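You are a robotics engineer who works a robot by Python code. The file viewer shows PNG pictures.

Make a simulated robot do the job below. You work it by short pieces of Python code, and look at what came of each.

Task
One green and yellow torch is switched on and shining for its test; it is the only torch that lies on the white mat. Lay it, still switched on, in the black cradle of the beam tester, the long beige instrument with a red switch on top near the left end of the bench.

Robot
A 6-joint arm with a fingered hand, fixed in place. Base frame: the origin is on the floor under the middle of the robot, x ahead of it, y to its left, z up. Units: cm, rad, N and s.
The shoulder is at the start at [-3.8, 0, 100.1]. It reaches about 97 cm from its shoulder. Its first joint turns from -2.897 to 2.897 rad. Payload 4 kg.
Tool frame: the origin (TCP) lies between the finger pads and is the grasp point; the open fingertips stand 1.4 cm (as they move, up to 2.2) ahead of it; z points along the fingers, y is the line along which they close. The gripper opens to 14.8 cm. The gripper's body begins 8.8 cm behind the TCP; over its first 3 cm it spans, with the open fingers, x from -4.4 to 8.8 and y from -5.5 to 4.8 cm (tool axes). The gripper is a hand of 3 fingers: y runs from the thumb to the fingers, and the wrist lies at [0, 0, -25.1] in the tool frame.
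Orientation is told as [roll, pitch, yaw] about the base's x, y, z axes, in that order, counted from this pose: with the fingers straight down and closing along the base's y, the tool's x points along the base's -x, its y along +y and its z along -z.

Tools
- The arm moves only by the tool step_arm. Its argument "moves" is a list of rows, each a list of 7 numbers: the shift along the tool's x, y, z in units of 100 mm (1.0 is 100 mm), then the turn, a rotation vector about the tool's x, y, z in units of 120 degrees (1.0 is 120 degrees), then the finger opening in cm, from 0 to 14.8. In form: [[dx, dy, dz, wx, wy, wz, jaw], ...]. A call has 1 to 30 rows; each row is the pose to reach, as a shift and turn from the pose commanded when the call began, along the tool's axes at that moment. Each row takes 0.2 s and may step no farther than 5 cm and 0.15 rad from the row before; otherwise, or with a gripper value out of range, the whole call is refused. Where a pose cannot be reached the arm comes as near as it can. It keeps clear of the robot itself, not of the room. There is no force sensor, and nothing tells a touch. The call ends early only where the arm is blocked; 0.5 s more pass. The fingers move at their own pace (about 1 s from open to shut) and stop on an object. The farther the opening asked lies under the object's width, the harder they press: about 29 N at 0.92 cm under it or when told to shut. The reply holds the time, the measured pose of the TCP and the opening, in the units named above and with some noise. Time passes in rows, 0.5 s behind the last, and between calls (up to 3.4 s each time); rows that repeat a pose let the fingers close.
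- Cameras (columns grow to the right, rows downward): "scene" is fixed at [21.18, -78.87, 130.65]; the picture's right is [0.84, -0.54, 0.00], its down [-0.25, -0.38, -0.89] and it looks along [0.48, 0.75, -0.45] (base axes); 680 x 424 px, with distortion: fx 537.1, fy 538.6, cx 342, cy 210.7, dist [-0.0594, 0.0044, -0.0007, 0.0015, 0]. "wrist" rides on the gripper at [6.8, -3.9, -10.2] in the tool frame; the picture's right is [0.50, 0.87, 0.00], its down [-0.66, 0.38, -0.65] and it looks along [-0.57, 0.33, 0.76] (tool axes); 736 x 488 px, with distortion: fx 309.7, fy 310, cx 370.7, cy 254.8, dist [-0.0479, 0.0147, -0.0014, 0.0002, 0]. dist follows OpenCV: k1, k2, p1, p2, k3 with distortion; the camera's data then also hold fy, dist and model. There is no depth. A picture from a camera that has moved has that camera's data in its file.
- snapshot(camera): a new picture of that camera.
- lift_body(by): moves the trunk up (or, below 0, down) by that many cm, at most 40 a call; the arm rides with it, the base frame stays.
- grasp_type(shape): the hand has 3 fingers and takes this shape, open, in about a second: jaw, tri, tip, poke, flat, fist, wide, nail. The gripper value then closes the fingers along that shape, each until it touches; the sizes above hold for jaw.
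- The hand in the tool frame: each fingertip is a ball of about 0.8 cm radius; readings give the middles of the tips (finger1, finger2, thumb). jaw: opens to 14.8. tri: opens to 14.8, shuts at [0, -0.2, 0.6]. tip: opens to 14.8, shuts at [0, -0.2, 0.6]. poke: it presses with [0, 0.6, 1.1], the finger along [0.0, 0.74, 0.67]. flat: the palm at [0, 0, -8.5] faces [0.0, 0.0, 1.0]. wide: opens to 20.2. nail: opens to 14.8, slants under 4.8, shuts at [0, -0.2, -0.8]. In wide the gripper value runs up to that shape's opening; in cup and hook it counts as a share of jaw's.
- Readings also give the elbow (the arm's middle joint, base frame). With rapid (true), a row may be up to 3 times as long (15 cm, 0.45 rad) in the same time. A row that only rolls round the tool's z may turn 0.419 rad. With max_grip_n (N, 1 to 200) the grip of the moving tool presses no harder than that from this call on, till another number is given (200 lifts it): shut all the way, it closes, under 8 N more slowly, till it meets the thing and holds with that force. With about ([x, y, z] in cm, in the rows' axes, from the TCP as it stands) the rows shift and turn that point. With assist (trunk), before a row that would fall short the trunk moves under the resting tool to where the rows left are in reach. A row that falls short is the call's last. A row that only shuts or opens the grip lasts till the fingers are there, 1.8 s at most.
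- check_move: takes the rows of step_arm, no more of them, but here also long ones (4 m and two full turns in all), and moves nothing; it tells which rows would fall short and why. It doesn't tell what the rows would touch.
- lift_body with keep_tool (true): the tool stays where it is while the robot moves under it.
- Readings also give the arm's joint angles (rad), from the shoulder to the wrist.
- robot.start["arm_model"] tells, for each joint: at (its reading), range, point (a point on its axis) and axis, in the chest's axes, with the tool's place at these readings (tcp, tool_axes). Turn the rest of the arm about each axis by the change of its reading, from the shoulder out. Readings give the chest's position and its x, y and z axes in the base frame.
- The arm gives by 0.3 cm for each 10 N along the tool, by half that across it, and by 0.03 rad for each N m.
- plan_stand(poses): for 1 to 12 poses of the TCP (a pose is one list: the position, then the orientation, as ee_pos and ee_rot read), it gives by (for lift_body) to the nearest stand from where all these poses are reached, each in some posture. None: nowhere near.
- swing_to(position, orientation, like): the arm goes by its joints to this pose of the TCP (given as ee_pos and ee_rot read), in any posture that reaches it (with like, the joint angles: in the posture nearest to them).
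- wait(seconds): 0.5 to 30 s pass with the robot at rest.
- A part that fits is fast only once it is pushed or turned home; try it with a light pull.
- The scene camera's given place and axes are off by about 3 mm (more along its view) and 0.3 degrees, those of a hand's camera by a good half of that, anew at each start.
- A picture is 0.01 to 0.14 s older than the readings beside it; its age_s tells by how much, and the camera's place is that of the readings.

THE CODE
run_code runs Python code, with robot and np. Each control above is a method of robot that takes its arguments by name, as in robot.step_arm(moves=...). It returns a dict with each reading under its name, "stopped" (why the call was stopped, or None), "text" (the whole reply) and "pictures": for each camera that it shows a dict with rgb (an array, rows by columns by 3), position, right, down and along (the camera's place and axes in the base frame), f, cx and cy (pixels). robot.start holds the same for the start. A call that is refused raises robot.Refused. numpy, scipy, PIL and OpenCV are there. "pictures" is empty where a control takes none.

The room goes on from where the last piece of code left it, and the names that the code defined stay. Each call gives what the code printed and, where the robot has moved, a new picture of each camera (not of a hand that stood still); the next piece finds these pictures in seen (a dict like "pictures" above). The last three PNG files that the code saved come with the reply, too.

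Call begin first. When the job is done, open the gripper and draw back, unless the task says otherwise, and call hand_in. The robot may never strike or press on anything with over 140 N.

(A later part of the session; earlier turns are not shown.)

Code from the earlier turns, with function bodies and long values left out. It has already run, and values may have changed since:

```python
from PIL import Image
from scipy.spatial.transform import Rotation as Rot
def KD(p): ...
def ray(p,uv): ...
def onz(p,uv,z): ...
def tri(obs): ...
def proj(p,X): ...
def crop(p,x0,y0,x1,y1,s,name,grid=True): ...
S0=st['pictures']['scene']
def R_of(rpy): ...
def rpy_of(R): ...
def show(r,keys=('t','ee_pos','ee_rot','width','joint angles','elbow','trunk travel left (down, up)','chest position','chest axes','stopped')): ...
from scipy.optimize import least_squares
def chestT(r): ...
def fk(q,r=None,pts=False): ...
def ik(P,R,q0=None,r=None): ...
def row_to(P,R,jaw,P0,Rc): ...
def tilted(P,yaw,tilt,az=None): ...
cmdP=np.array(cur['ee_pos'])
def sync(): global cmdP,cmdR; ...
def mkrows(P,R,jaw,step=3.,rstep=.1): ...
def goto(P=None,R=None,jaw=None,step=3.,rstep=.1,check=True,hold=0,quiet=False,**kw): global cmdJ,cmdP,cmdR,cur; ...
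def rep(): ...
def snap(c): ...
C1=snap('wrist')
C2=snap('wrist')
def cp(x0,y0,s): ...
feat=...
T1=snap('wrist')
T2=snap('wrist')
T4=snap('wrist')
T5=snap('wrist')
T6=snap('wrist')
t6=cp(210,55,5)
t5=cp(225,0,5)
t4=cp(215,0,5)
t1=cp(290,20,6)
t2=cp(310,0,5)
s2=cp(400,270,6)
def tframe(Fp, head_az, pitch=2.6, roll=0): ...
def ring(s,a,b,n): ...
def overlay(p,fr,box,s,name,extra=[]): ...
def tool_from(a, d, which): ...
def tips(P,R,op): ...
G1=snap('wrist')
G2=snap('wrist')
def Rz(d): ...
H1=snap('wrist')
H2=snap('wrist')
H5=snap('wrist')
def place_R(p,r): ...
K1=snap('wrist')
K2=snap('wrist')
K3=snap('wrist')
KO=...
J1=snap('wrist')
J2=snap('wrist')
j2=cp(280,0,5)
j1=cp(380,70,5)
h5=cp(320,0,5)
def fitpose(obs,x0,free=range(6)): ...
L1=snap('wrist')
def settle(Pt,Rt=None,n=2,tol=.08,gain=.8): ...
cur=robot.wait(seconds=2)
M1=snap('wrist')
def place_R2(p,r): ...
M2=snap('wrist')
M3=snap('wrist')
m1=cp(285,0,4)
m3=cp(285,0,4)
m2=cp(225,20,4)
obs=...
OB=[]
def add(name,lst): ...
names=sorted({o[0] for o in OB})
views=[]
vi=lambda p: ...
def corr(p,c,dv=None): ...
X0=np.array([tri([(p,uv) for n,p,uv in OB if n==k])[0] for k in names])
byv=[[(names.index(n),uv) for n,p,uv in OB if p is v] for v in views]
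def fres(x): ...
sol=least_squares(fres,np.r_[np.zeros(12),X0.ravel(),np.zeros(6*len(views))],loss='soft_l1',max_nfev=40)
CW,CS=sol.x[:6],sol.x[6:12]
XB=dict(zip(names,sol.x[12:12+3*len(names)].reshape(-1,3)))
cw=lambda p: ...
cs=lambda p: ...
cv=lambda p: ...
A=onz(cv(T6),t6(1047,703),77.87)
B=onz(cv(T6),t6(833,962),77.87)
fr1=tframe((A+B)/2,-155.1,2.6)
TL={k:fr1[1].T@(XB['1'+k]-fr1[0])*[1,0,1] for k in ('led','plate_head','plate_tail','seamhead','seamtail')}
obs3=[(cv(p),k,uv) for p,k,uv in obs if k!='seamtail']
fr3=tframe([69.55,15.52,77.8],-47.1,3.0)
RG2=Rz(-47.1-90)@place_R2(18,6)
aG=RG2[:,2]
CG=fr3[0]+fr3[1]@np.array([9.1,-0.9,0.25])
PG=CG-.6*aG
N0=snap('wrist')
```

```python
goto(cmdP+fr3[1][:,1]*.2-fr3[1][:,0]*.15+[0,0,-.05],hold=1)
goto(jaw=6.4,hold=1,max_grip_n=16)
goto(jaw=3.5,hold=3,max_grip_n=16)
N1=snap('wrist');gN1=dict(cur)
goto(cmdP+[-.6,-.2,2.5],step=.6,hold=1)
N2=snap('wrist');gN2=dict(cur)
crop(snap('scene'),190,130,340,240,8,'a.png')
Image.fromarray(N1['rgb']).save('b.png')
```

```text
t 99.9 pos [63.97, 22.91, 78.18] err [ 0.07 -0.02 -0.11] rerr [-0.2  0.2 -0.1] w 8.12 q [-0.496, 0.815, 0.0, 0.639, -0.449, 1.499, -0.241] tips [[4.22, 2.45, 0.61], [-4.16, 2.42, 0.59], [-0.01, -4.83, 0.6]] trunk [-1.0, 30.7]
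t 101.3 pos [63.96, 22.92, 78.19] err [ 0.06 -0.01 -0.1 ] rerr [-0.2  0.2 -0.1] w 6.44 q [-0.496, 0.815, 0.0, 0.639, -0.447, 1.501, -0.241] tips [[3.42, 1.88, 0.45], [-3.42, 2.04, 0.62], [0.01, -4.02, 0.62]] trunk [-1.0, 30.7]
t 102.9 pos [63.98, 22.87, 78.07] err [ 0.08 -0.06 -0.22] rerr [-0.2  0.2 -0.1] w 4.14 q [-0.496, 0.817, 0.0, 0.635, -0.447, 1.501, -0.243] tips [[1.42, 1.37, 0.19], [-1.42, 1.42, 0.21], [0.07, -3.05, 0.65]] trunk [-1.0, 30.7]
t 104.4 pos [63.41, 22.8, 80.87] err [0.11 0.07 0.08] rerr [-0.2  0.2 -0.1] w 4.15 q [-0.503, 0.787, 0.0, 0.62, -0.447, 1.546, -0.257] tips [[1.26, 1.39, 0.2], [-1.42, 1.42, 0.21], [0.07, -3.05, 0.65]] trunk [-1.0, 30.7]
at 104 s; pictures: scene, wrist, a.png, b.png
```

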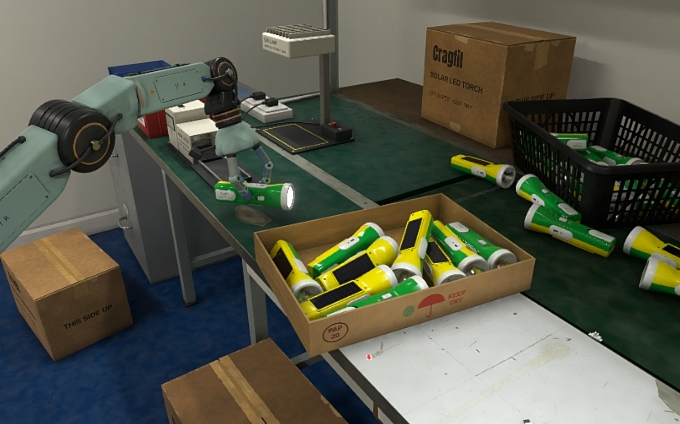

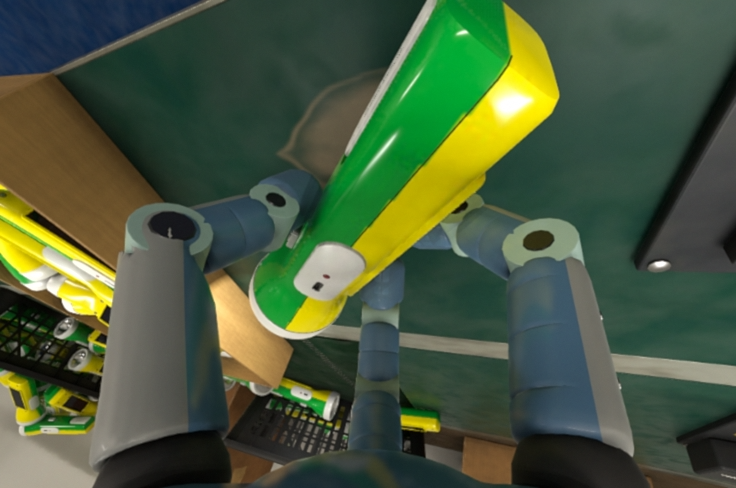

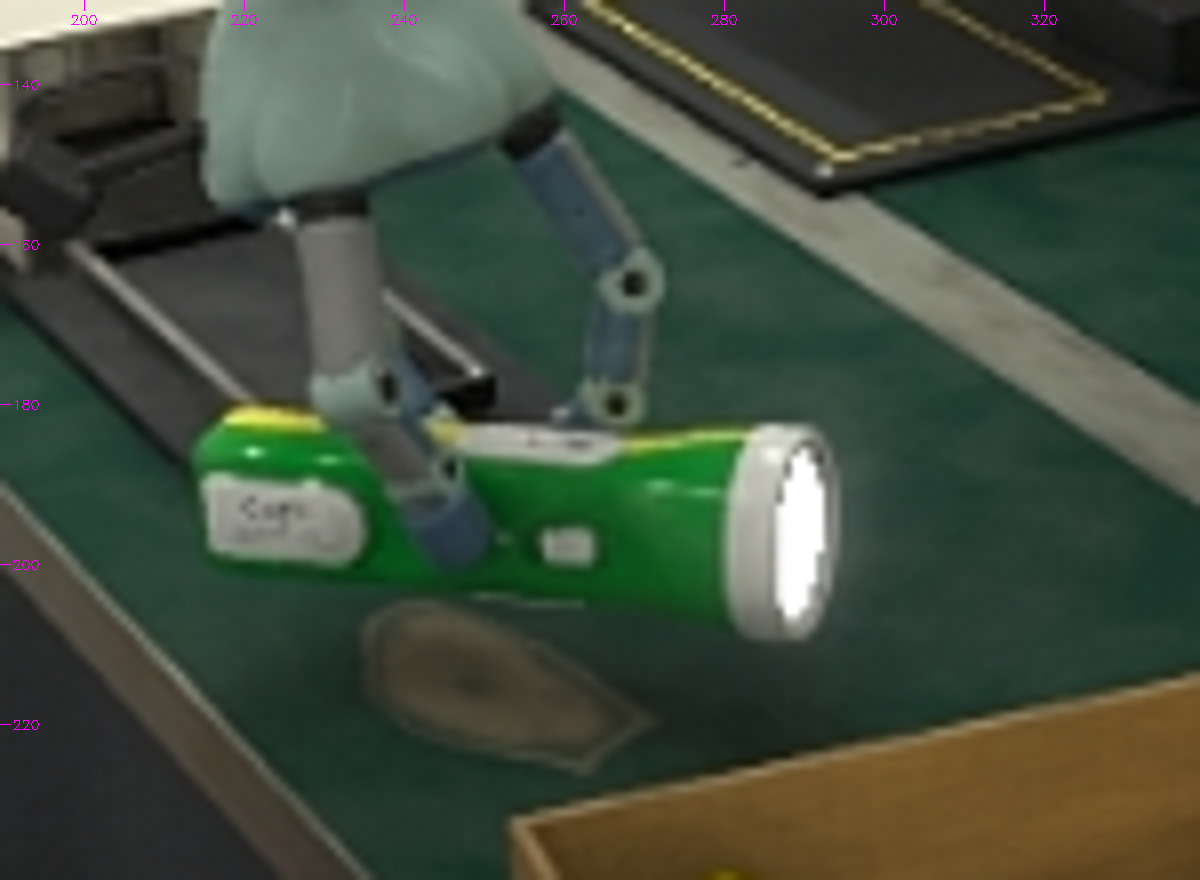

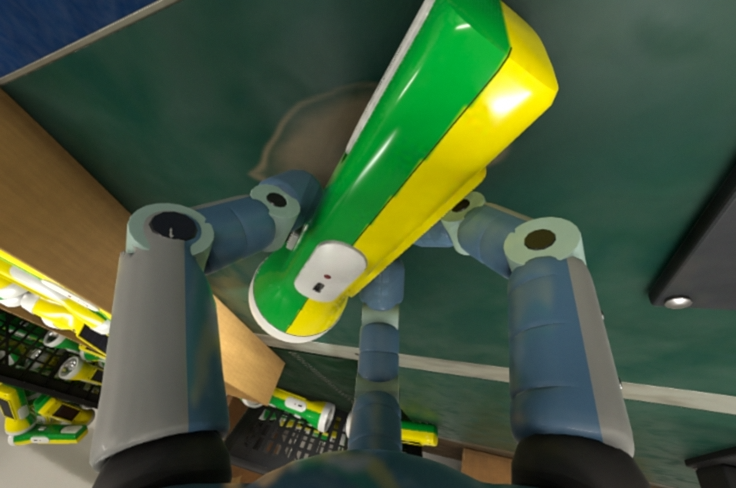

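```python
goto([61,22,84],RG2,step=1)
goto([61,27,85],Rz(-70)@place_R2(18,6),step=1.5,rstep=.06)
RP=place_R2(18,21)
goto([62,40,84],RP,step=1.5,rstep=.06,hold=1)
N3=snap('wrist');gN3=dict(cur);SN3=snap('scene')
crop(SN3,150,90,300,210,8,'a.png')
crop(N3,235,0,575,350,3,'b.png')
```

```text
t 105.7 pos [60.98, 21.98, 83.93] err [-0.02 -0.02 -0.07] rerr [-0.1  0.1 -0. ] w 4.15 q [-0.517, 0.654, 0.0, 0.787, -0.45, 1.518, -0.227] tips [[1.26, 1.39, 0.2], [-1.42, 1.42, 0.21], [0.07, -3.05, 0.65]] trunk [-1.0, 30.7]
t 110.2 pos [61.04, 26.9, 84.84] err [ 0.04 -0.1  -0.16] rerr [0.  0.  0.1] w 4.14 q [-0.515, 0.438, 0.0, 1.154, -0.3, 1.051, -1.34] tips [[1.26, 1.39, 0.2], [-1.33, 1.37, 0.24], [0.07, -3.05, 0.65]] trunk [-1.0, 30.7]
t 114.8 pos [61.93, 39.86, 83.69] err [-0.07 -0.14 -0.31] rerr [ 0.2 -0.2 -0. ] w 4.16 q [-0.59, 0.56, 0.0, 1.025, -0.059, 0.876, -2.63] tips [[1.26, 1.39, 0.2], [-1.33, 1.37, 0.24], [0.07, -3.05, 0.65]] trunk [-1.0, 30.7]
at 115 s; pictures: scene, wrist, a.png, b.png
```

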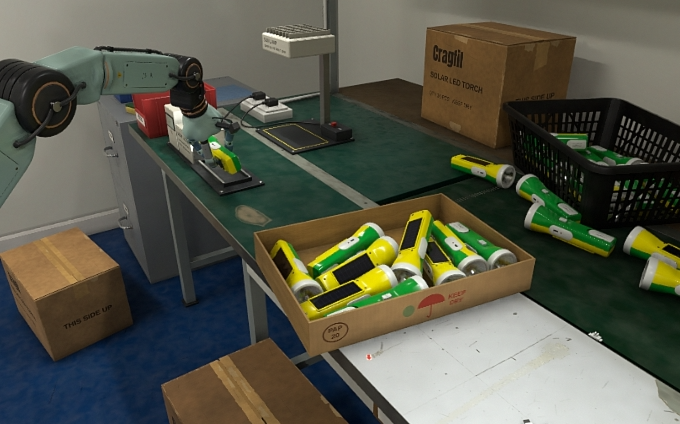

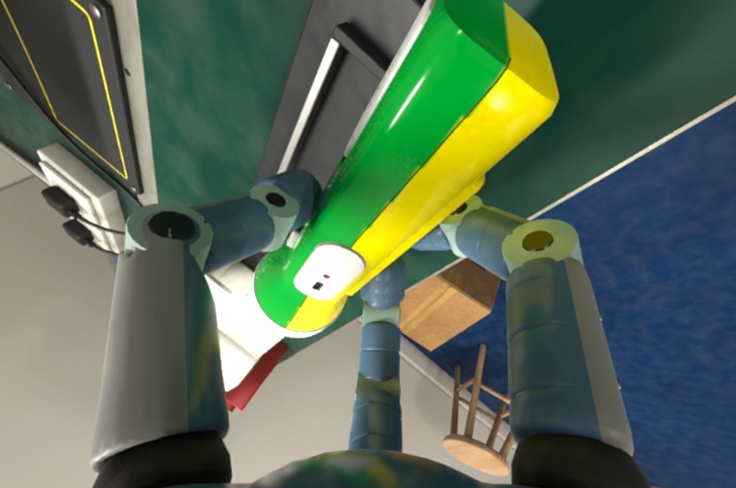

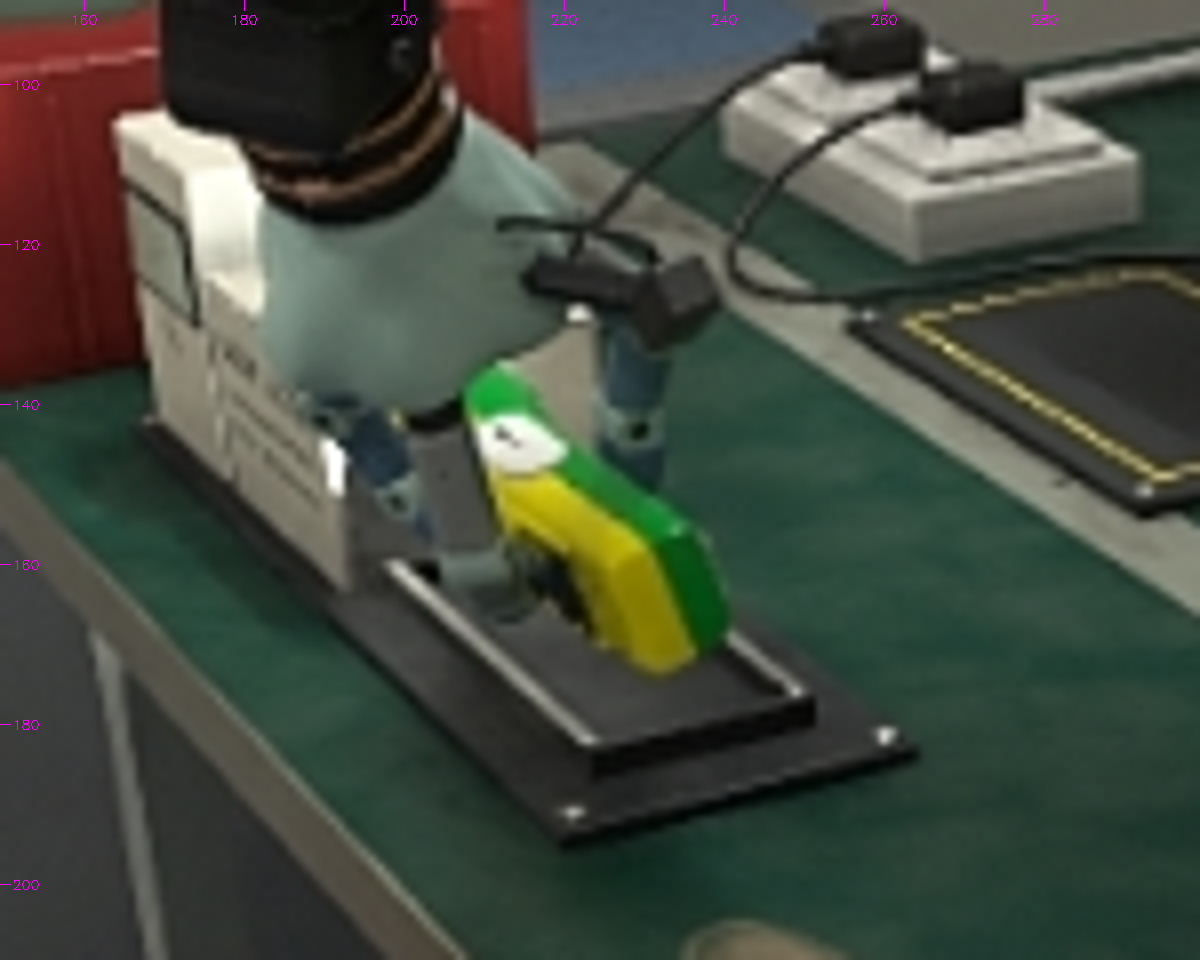

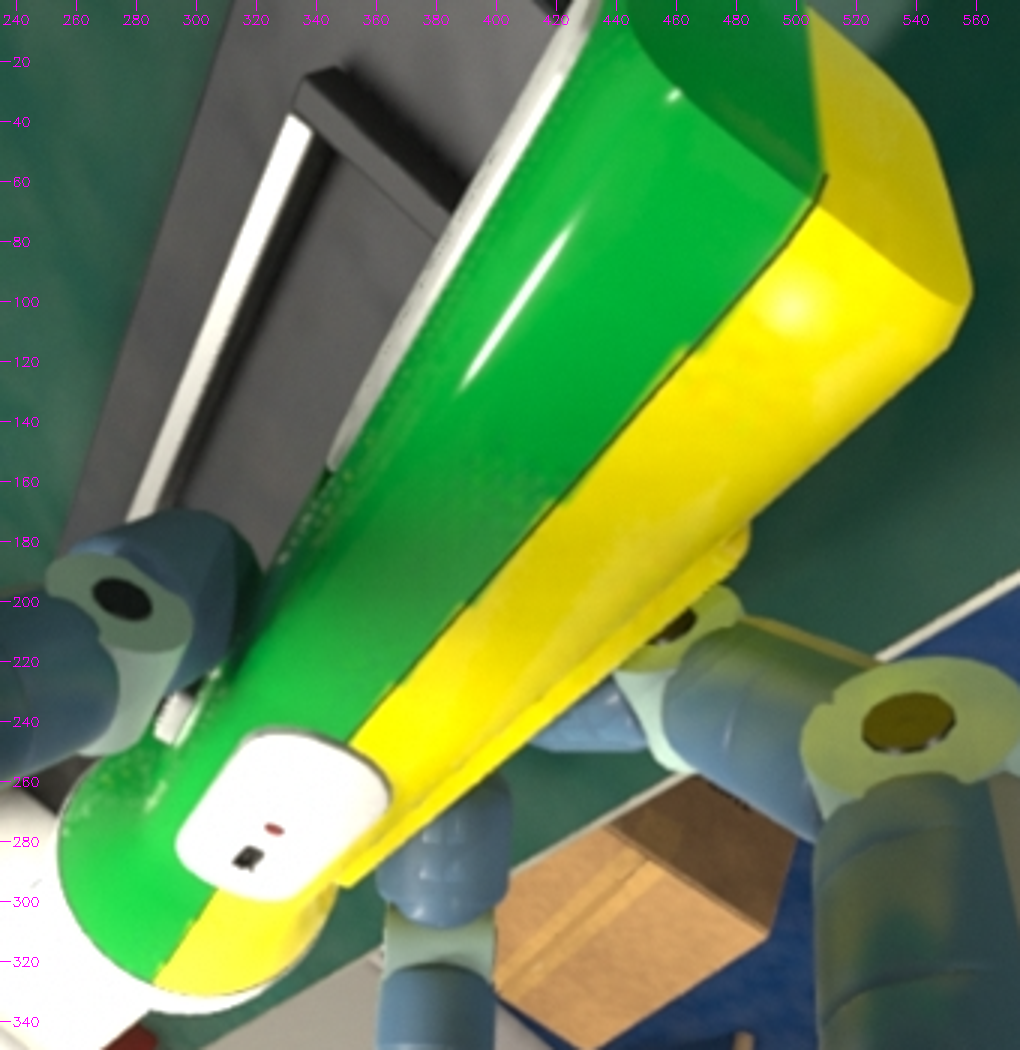

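```python
crop(N0,235,0,575,350,3,'a.png')
overlay(cw(N0),fr3,(235,0,575,350),3,'b.png')
```

```text
at 115 s; pictures: a.png, b.png
```

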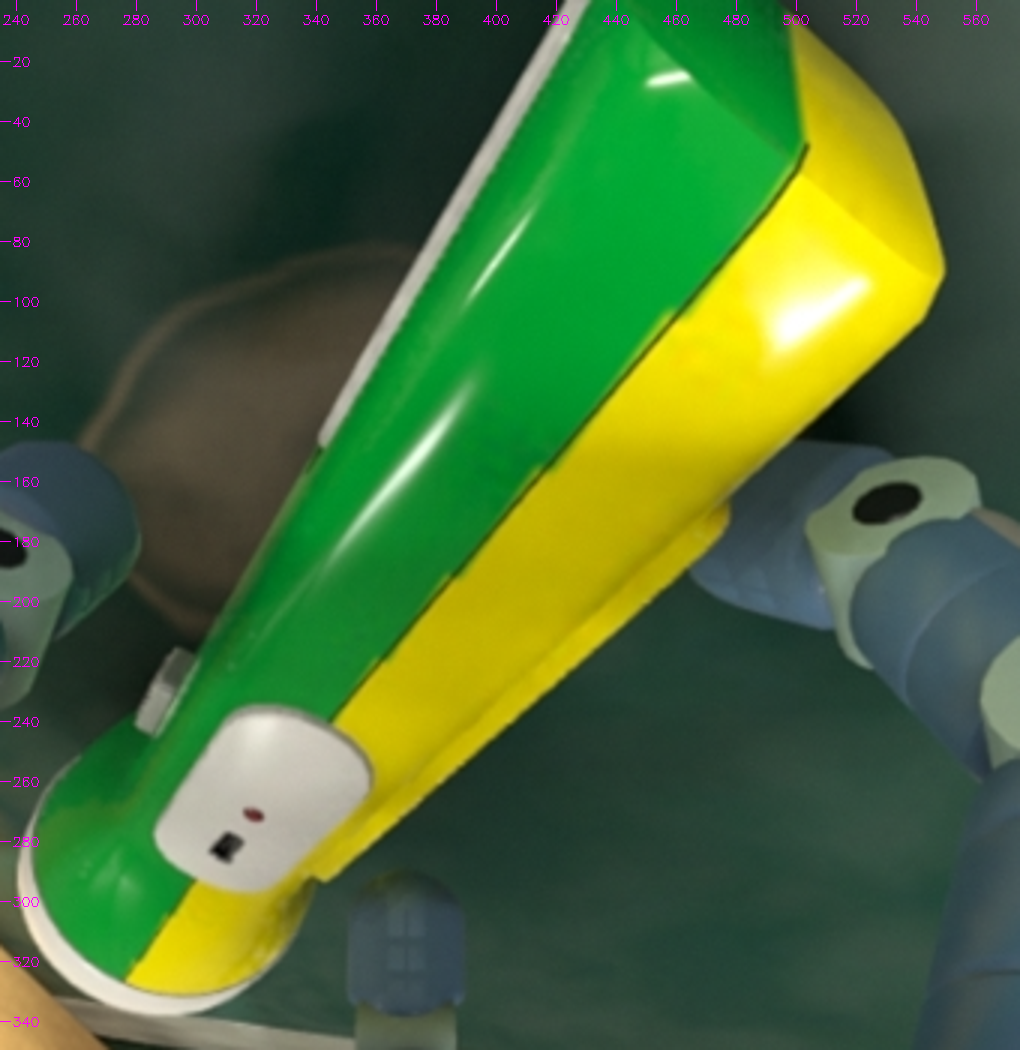

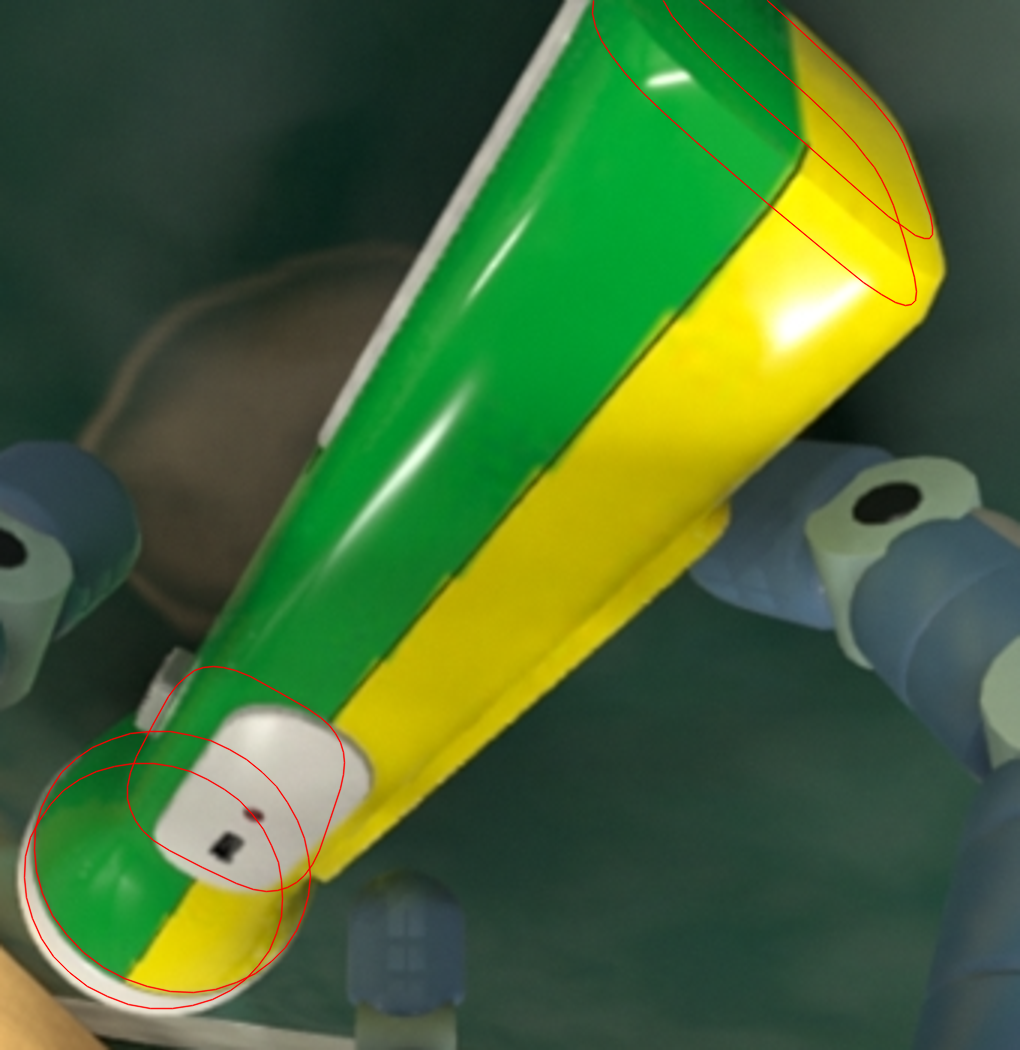

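```python
n0=cp(235,0,3)
ref={'led':((254,815),[7.6,0,2.23]),'seamhead':((124,980),[1.42,0,2.85]),'plate_tail':((331,720),[9.96,0,2.15]),'plate_head':((195,881),[5.06,0,2.03]),
'tailseam':((807,144),[17.15,0,1.8]),'tailcorner':((945,272),[17.1,-1.5,1.3]),'solar_head':((326,881),[6.05,-1.8,1.55]),'solar_tail':((729,520),[14.6,-1.8,1.55]),'platefront':((321,447),[12.4,1.85,0.3]),'slider':((157,735),[5.5,2.0,0.5])}
now={'led':(274,829),'seamhead':(154,986),'plate_tail':(349,741),'plate_head':(218,887),'tailseam':(827,174),'tailcorner':(973,295),'solar_head':(349,887),'solar_tail':(747,553),'platefront':(330,471),'slider':(176,747)}
p0=cw(N0)
for k,(uv,L) in ref.items():
    o,d=ray(p0,n0(*uv));X=fr3[0]+fr3[1]@np.array(L);Xr=o+d*((X-o)@d);TL['r'+k]=fr3[1].T@(Xr-fr3[0]);print(k,TL['r'+k]-L)
def inhand(p,now,x0): 
    return fitpose([(cw(p),'r'+k,n0(*uv)) for k,uv in now.items()],x0)
fr4,y4=inhand(N3,now,[63,49,83.5,90,3,-15])
Rm=R_of(gN3['ee_rot']);Pm=np.array(gN3['ee_pos'])
HO=Rm.T@(fr4[0]-Pm);HM=Rm.T@fr4[1];print(HO,HM)
overlay(cs(SN3),fr4,(150,90,300,210),8,'a.png');overlay(cw(N3),fr4,(235,0,575,350),3,'b.png',extra=[[XB['rB0'],XB['rB1'],XB['rA1'],XB['rA0'],XB['rB0']]])
```

```text
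led [-0.04  0.01  0.06]
seamhead [-0.01  0.    0.03]
plate_tail [ 0.02  0.01 -0.02]
plate_head [-0.11  0.03  0.21]
tailseam [ 0.01  0.02 -0.01]
tailcorner [-0.04 -0.05  0.03]
solar_head [-0.13  0.04  0.19]
solar_tail [-0.    0.01 -0.  ]
platefront [-0.33 -0.17  0.25]
slider [ 0.02 -0.38 -0.02]
[62.8  49.25 83.32 91.68  0.24 16.  ] res [ 0.01  0.66 -0.41 -1.11 -0.6   0.47  0.22  1.14 -0.55  0.47  0.49  0.61
 -0.13  0.54  0.52 -2.05 -0.02 -0.3   0.44 -0.57]
[-8.71 -0.65  3.56] [[ 0.95  0.   -0.3 ]
 [-0.03 -1.   -0.09]
 [-0.3   0.09 -0.95]]
at 115 s; pictures: a.png, b.png
```

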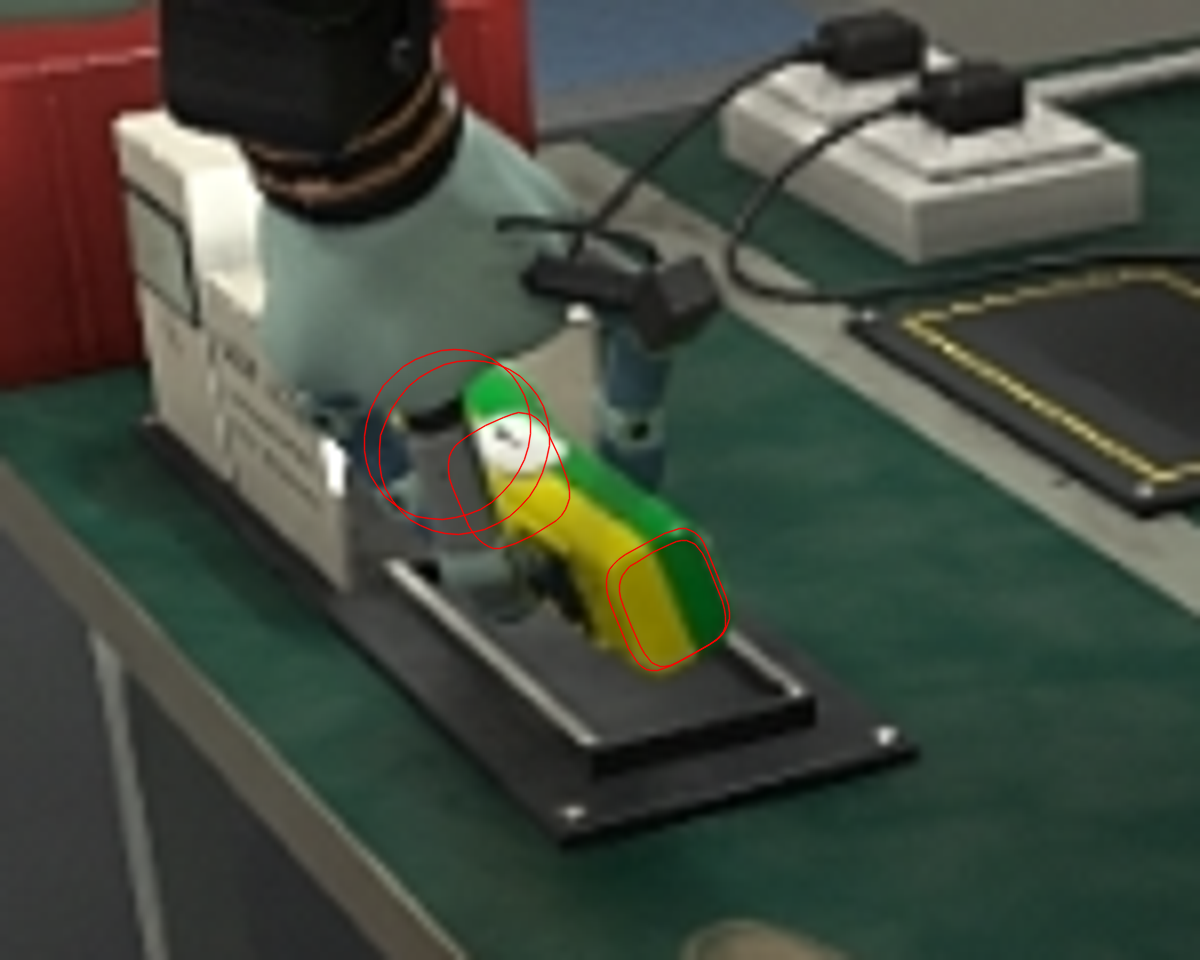

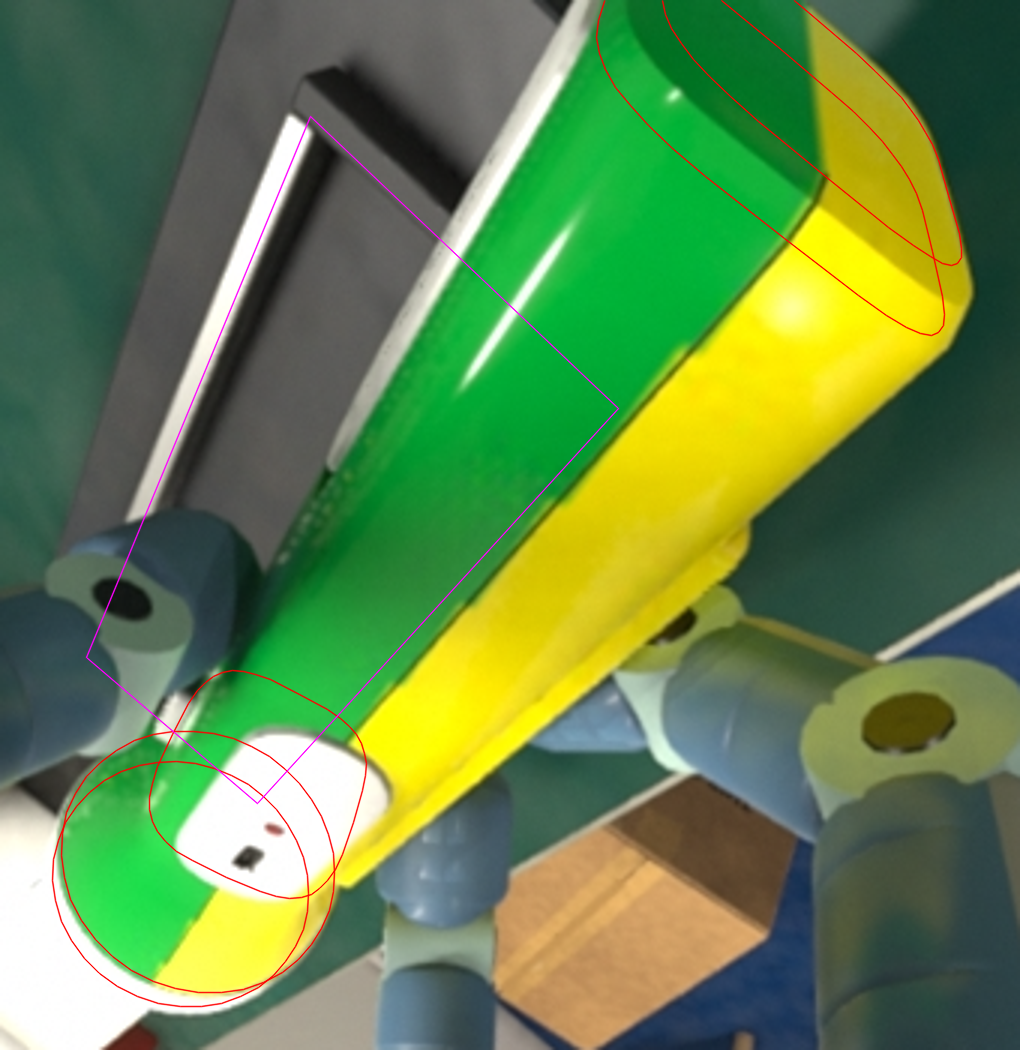

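```python
def tool_for(front,az=90,pitch=2.4,roll=15):
    o,M=tframe(front,az,pitch,roll);R=M@HM.T;return o-R@HO,R
sh=fk(cur['joint angles'],pts=True)[2][1]
for roll in (11,13,15,17):
    P,R=tool_for([65.9,55.85,78.57],roll=roll)
    print(roll,P,R[:,2],[round(np.linalg.norm(P+[0,0,dz]-25.1*R[:,2]-sh),2) for dz in (0,1.5,3)],ik(P,R), tips(P,R,6).ravel())
PF,RF=tool_for([65.9,55.85,78.57],roll=14)
goto(PF+[-.5,-2,3.2],RF,step=1,hold=1)
O1=snap('wrist');gO1=dict(cur);SO1=snap('scene')
```

```text
11 [64.8  46.48 78.69] [ 0.27  0.34 -0.9 ] [np.float64(72.04), np.float64(72.38), np.float64(72.75)] (array([-0.62,  0.95,  0.  ,  0.41, -0.01,  1.15, -2.58]), np.float64(2.1571471223734654e-14)) [63.33 43.66 76.52 62.95 49.85 78.72 68.61 46.53 79.2 ]
13 [64.78 46.48 78.65] [ 0.31  0.34 -0.89] [np.float64(71.32), np.float64(71.65), np.float64(72.02)] (array([-0.62,  0.88,  0.  ,  0.56, -0.03,  1.04, -2.57]), np.float64(4.565868157437229e-14)) [63.38 43.67 76.43 62.94 49.86 78.62 68.57 46.53 79.29]
15 [64.77 46.48 78.61] [ 0.34  0.34 -0.88] [np.float64(70.6), np.float64(70.93), np.float64(71.3)] (array([-0.63,  0.84,  0.  ,  0.66, -0.06,  0.96, -2.56]), np.float64(7.381190415520337e-13)) [63.44 43.67 76.35 62.93 49.86 78.51 68.53 46.53 79.39]
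17 [64.75 46.49 78.57] [ 0.37  0.33 -0.87] [np.float64(69.89), np.float64(70.22), np.float64(70.58)] (array([-0.64,  0.8 ,  0.  ,  0.74, -0.09,  0.88, -2.54]), np.float64(1.5422045872221995e-14)) [63.5  43.67 76.26 62.92 49.87 78.41 68.49 46.52 79.48]
t 116.3 pos [64.23, 44.49, 81.89] err [-0.04  0.01  0.06] rerr [-0.1 -0.4 -0.1] w 4.16 q [-0.614, 0.763, 0.0, 0.707, -0.04, 0.995, -2.578] tips [[1.26, 1.39, 0.2], [-1.2, 1.43, 0.22], [0.07, -3.05, 0.65]] trunk [-1.0, 30.7]
at 116 s; pictures: scene, wrist
```

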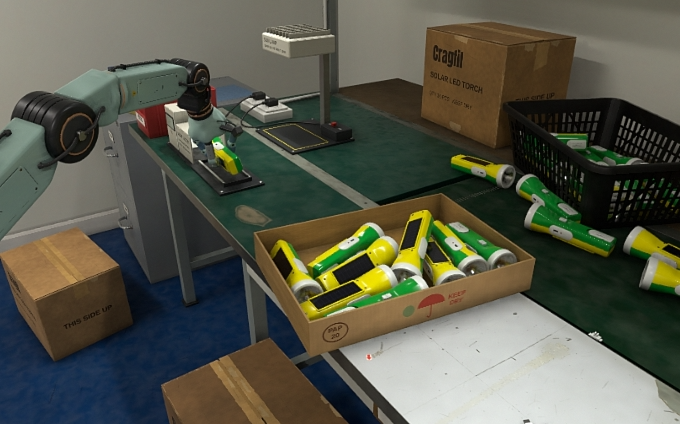

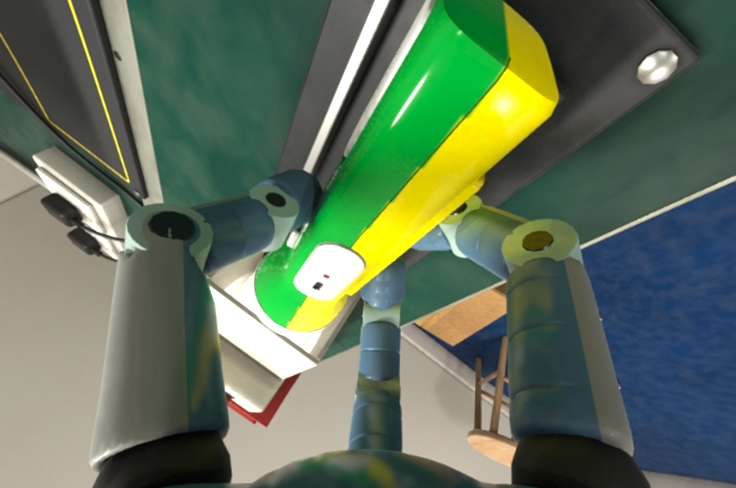

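```python
print('screw1 pred',proj(cw(O1),XB['screw1']),'obs err',onz(cw(O1),(657,67),XB['screw1'][2])-XB['screw1'])
PF,RF=tool_for([65.95,55.85,78.57],roll=13)
goto(PF+[0,-.5,1.6],RF,step=.7,hold=1)
goto(PF+[0,0,1.4],RF,step=.3,hold=1)
O2=snap('wrist');gO2=dict(cur);SO2=snap('scene')
def torch_now(r):
    R=R_of(r['ee_rot']);return np.array(r['ee_pos'])+R@HO,R@HM
def cradle_lines():
    L=[]
    for dx in (-.3,.3):
        for s_ in 'AB': L.append([XB['r'+s_+'0']+[dx,0,0],XB['r'+s_+'1']+[dx,0,0]])
    L+=[[XB['rA0'],XB['rB0']],[XB['rA1'],XB['rB1']],[XB['rA0']+[0,-.5,0],XB['rB0']+[0,-.5,0]]]
    for k in ('screw1','screw2','hoodB_top'):
        L+=[[XB[k]+[-.2,0,0],XB[k]+[.2,0,0]],[XB[k]+[0,-.2,0],XB[k]+[0,.2,0]]]
    return [np.linspace(l[0],l[1],12) for l in L]
f=torch_now(gO2);print(f[0],f[0]+f[1][:,0]*17.17)
overlay(cw(O2),f,(200,0,736,400),2,'a.png',extra=cradle_lines());overlay(cs(SO2),f,(170,120,280,205),10,'b.png',extra=cradle_lines())
```

```text
screw1 pred [[654.32  62.09]] obs err [-0.19  0.04  0.  ]
t 117.6 pos [64.94, 45.79, 80.25] err [ 0.11 -0.19  0.  ] rerr [ 0.  -0.3 -0.1] w 4.16 q [-0.62, 0.866, 0.0, 0.545, -0.03, 1.066, -2.574] tips [[1.26, 1.39, 0.2], [-1.2, 1.43, 0.22], [0.07, -3.05, 0.65]] trunk [-1.0, 30.7]
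t 118.4 pos [64.91, 46.5, 79.98] err [ 0.08  0.02 -0.07] rerr [-0.  -0.1 -0.1] w 4.16 q [-0.625, 0.901, 0.0, 0.485, -0.033, 1.094, -2.567] tips [[1.26, 1.39, 0.2], [-1.2, 1.43, 0.22], [0.07, -3.05, 0.65]] trunk [-1.0, 30.7]
[66.05 55.86 79.9 ] [66.01 38.71 79.19]
at 118 s; pictures: scene, wrist, a.png, b.png
```

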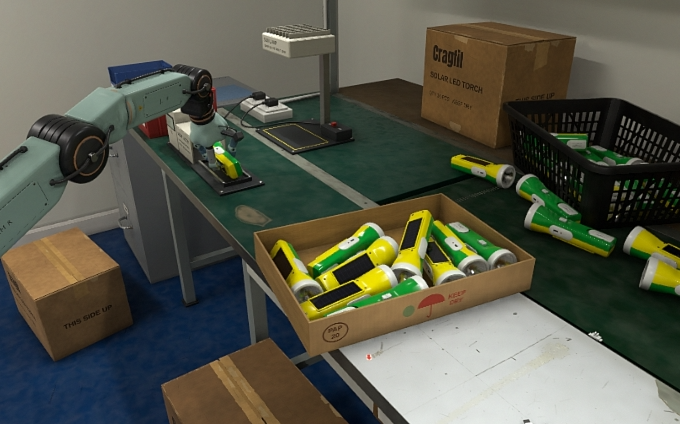

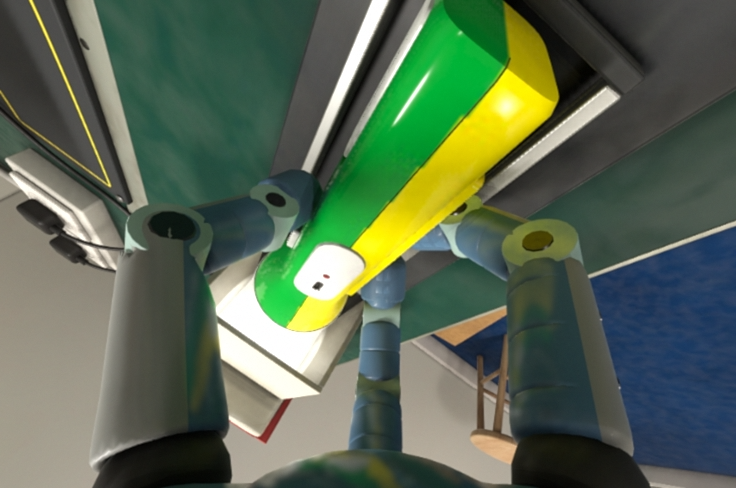

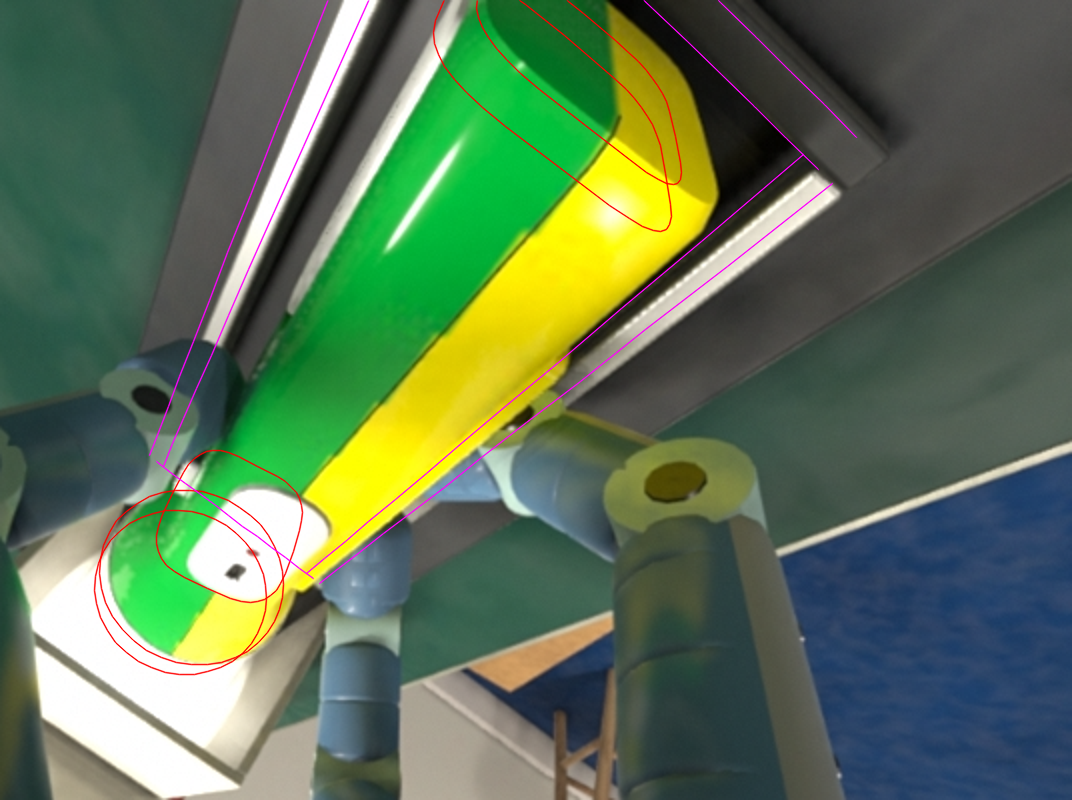

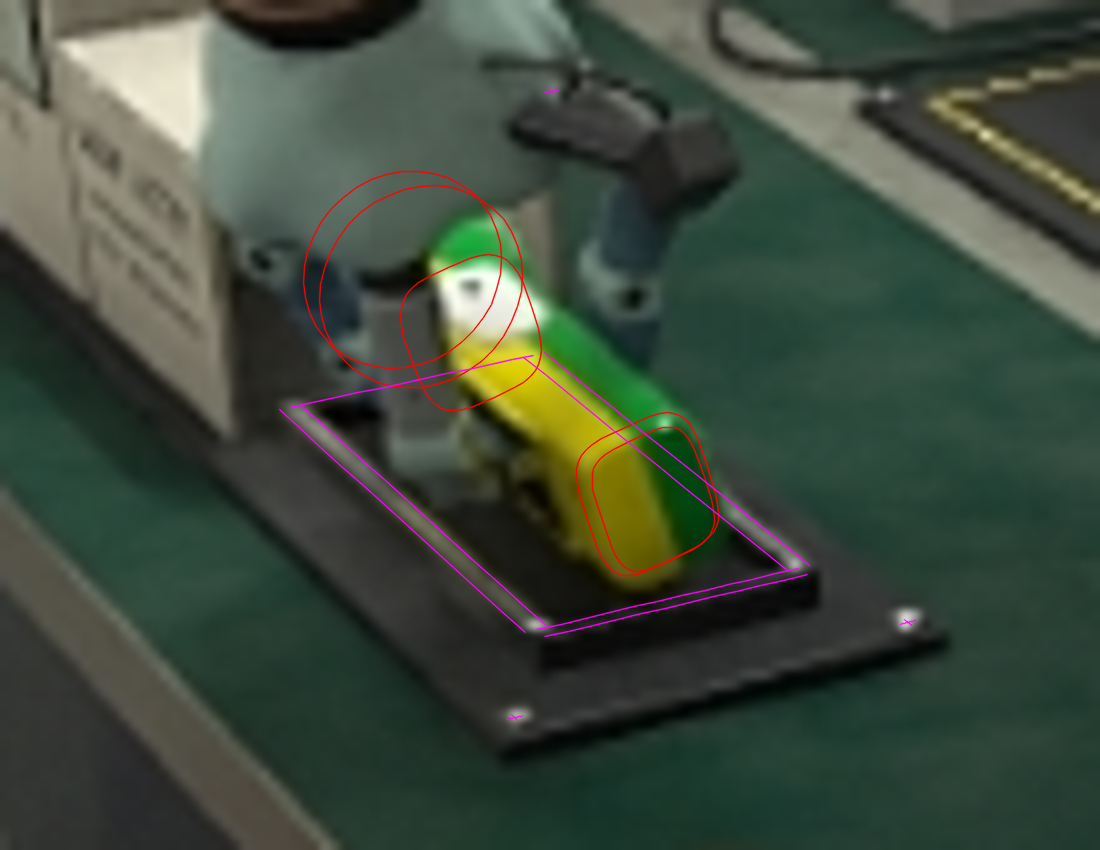

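```python
def camA(p): return np.stack([p['right'],p['down'],p['along']],1),np.array(p['position'])
A_,c_=camA(cw(N3));CO=A_.T@(fr4[0]-c_);CM=A_.T@fr4[1]
def torch_cam(p):
    A_,c_=camA(cw(p));return c_+A_@CO,A_@CM
r=robot.snapshot(camera='wrist');print(r['text'][:200]);O3=r['pictures']['wrist']
for p in (O2,O3):
    f=torch_cam(p);print('front',f[0],'tail',f[0]+f[1][:,0]*17.17,'rA0 seen',onz(cw(p),(612.5,91),76.62))
crop(O3,480,0,680,200,5,'a.png')
overlay(cw(O3),torch_cam(O3),(200,0,736,400),2,'b.png',extra=cradle_lines())
```

```text
taken
front [65.85 55.69 79.69] tail [65.8  38.54 78.96] rA0 seen [62.32 38.5  76.62]
front [65.85 55.69 79.69] tail [65.8  38.54 78.96] rA0 seen [62.32 38.5  76.62]
at 118 s; pictures: a.png, b.png
```

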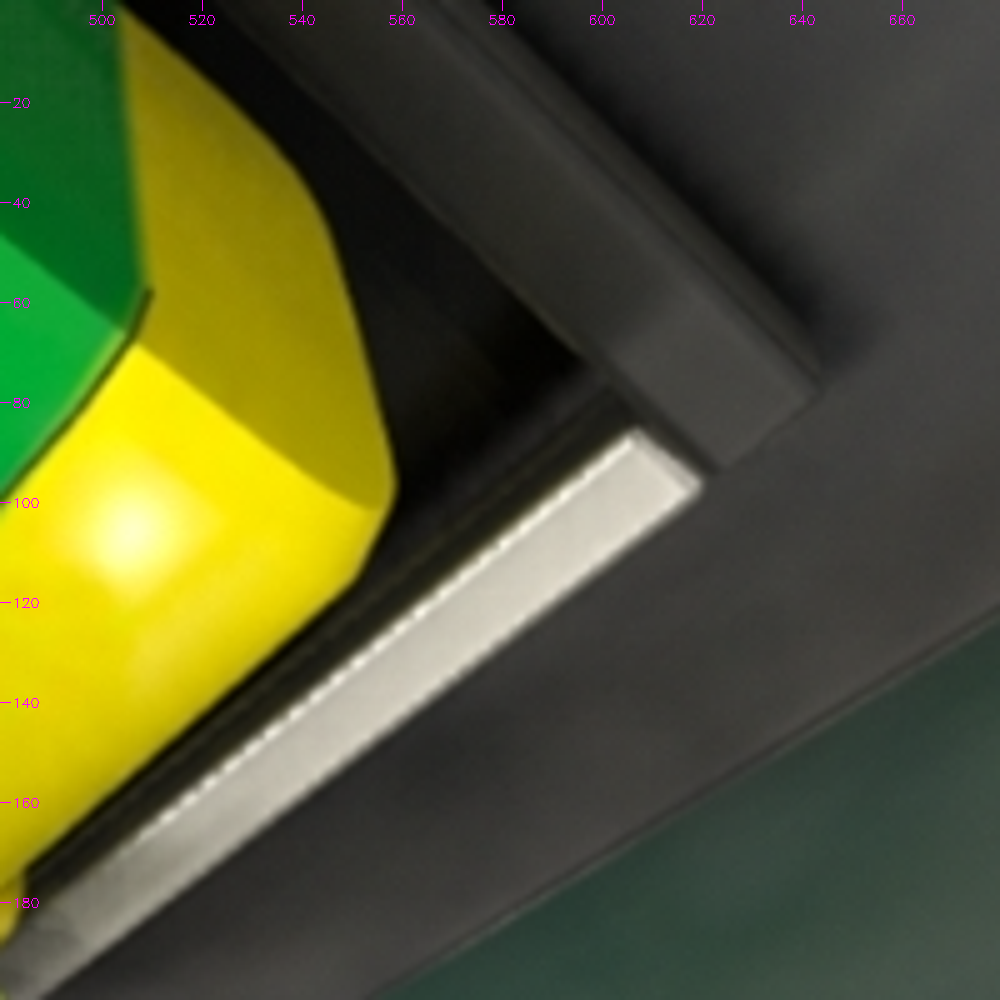

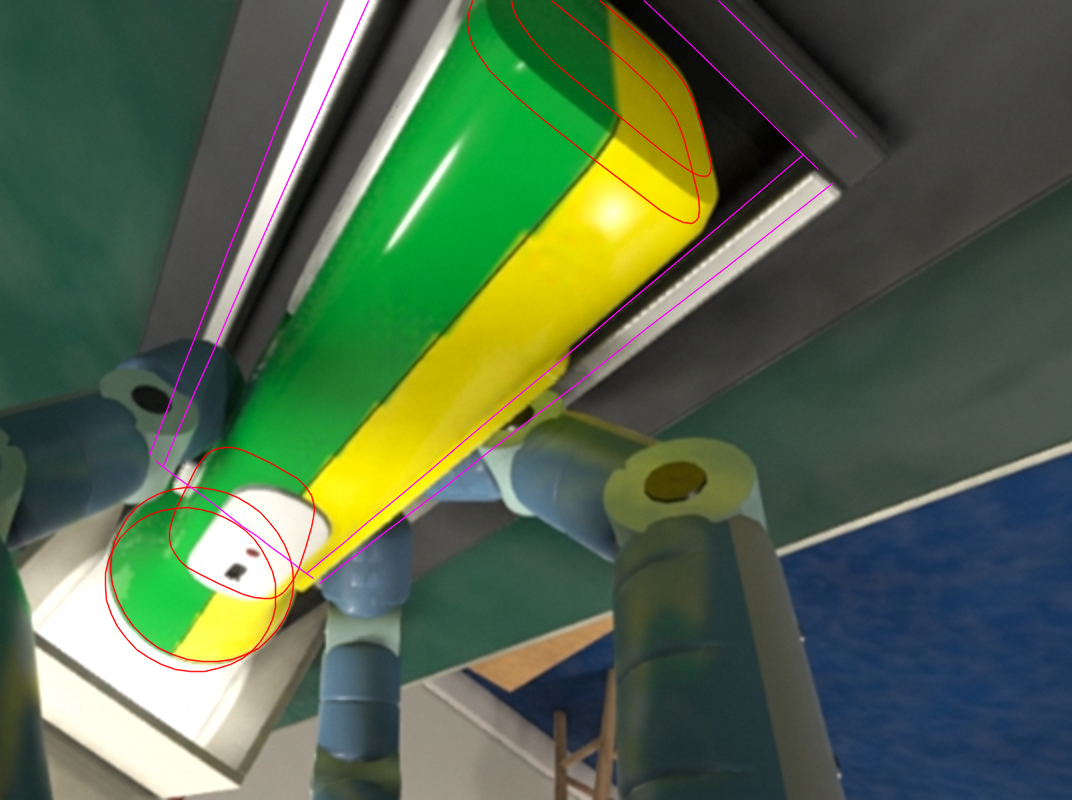

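```python
def ledpos(p):
    im=p['rgb'].astype(float);roi=im[255:300,305:350];m=np.clip(roi[...,0]-roi[...,1]-25,0,None)*(roi[...,2]>.6*roi[...,1])
    ys,xs=np.mgrid[255:300,305:350];return np.array([(m*xs).sum(),(m*ys).sum()])/m.sum()
print(ledpos(O3))
for d in ([-.05,.15,-.3],[0,0,-.45],[0,0,-.3]):
    goto(cmdP+d,step=.25,hold=1)
    p=snap('wrist');f=torch_cam(p);print('  front',f[0],'tail',f[0]+f[1][:,0]*17.17,'led',ledpos(p))
O4=p;SO4=snap('scene')
overlay(cw(O4),f,(200,0,736,400),2,'a.png',extra=cradle_lines());crop(SO4,170,120,280,205,10,'b.png')
```

```text
[325.7  276.19]
t 119.2 pos [64.99, 46.59, 79.57] err [ 0.21 -0.04 -0.18] rerr [-0.  -0.1 -0.1] w 4.16 q [-0.627, 0.904, 0.0, 0.487, -0.035, 1.089, -2.566] tips [[1.26, 1.39, 0.2], [-1.2, 1.43, 0.22], [0.07, -3.05, 0.65]] trunk [-1.0, 30.7]
  front [66.02 55.91 79.46] tail [65.96 38.76 78.74] led [325.74 276.11]
t 119.9 pos [64.79, 46.48, 79.2] err [ 0.01 -0.15 -0.1 ] rerr [ 0.1 -0.2 -0.2] w 4.16 q [-0.625, 0.894, 0.0, 0.52, -0.035, 1.066, -2.567] tips [[1.26, 1.39, 0.2], [-1.2, 1.43, 0.22], [0.07, -3.05, 0.65]] trunk [-1.0, 30.7]
  front [65.95 55.87 79.17] tail [65.91 38.72 78.39] led [325.78 276.18]
t 120.7 pos [64.79, 46.52, 78.86] err [ 0.01 -0.11 -0.14] rerr [-0.  -0.1 -0.1] w 4.16 q [-0.625, 0.894, 0.0, 0.529, -0.035, 1.058, -2.567] tips [[1.26, 1.39, 0.2], [-1.2, 1.43, 0.22], [0.07, -3.05, 0.65]] trunk [-1.0, 30.7]
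  front [65.92 55.92 78.71] tail [65.84 38.77 77.98] led [325.76 276.17]
at 121 s; pictures: scene, wrist, a.png, b.png
```

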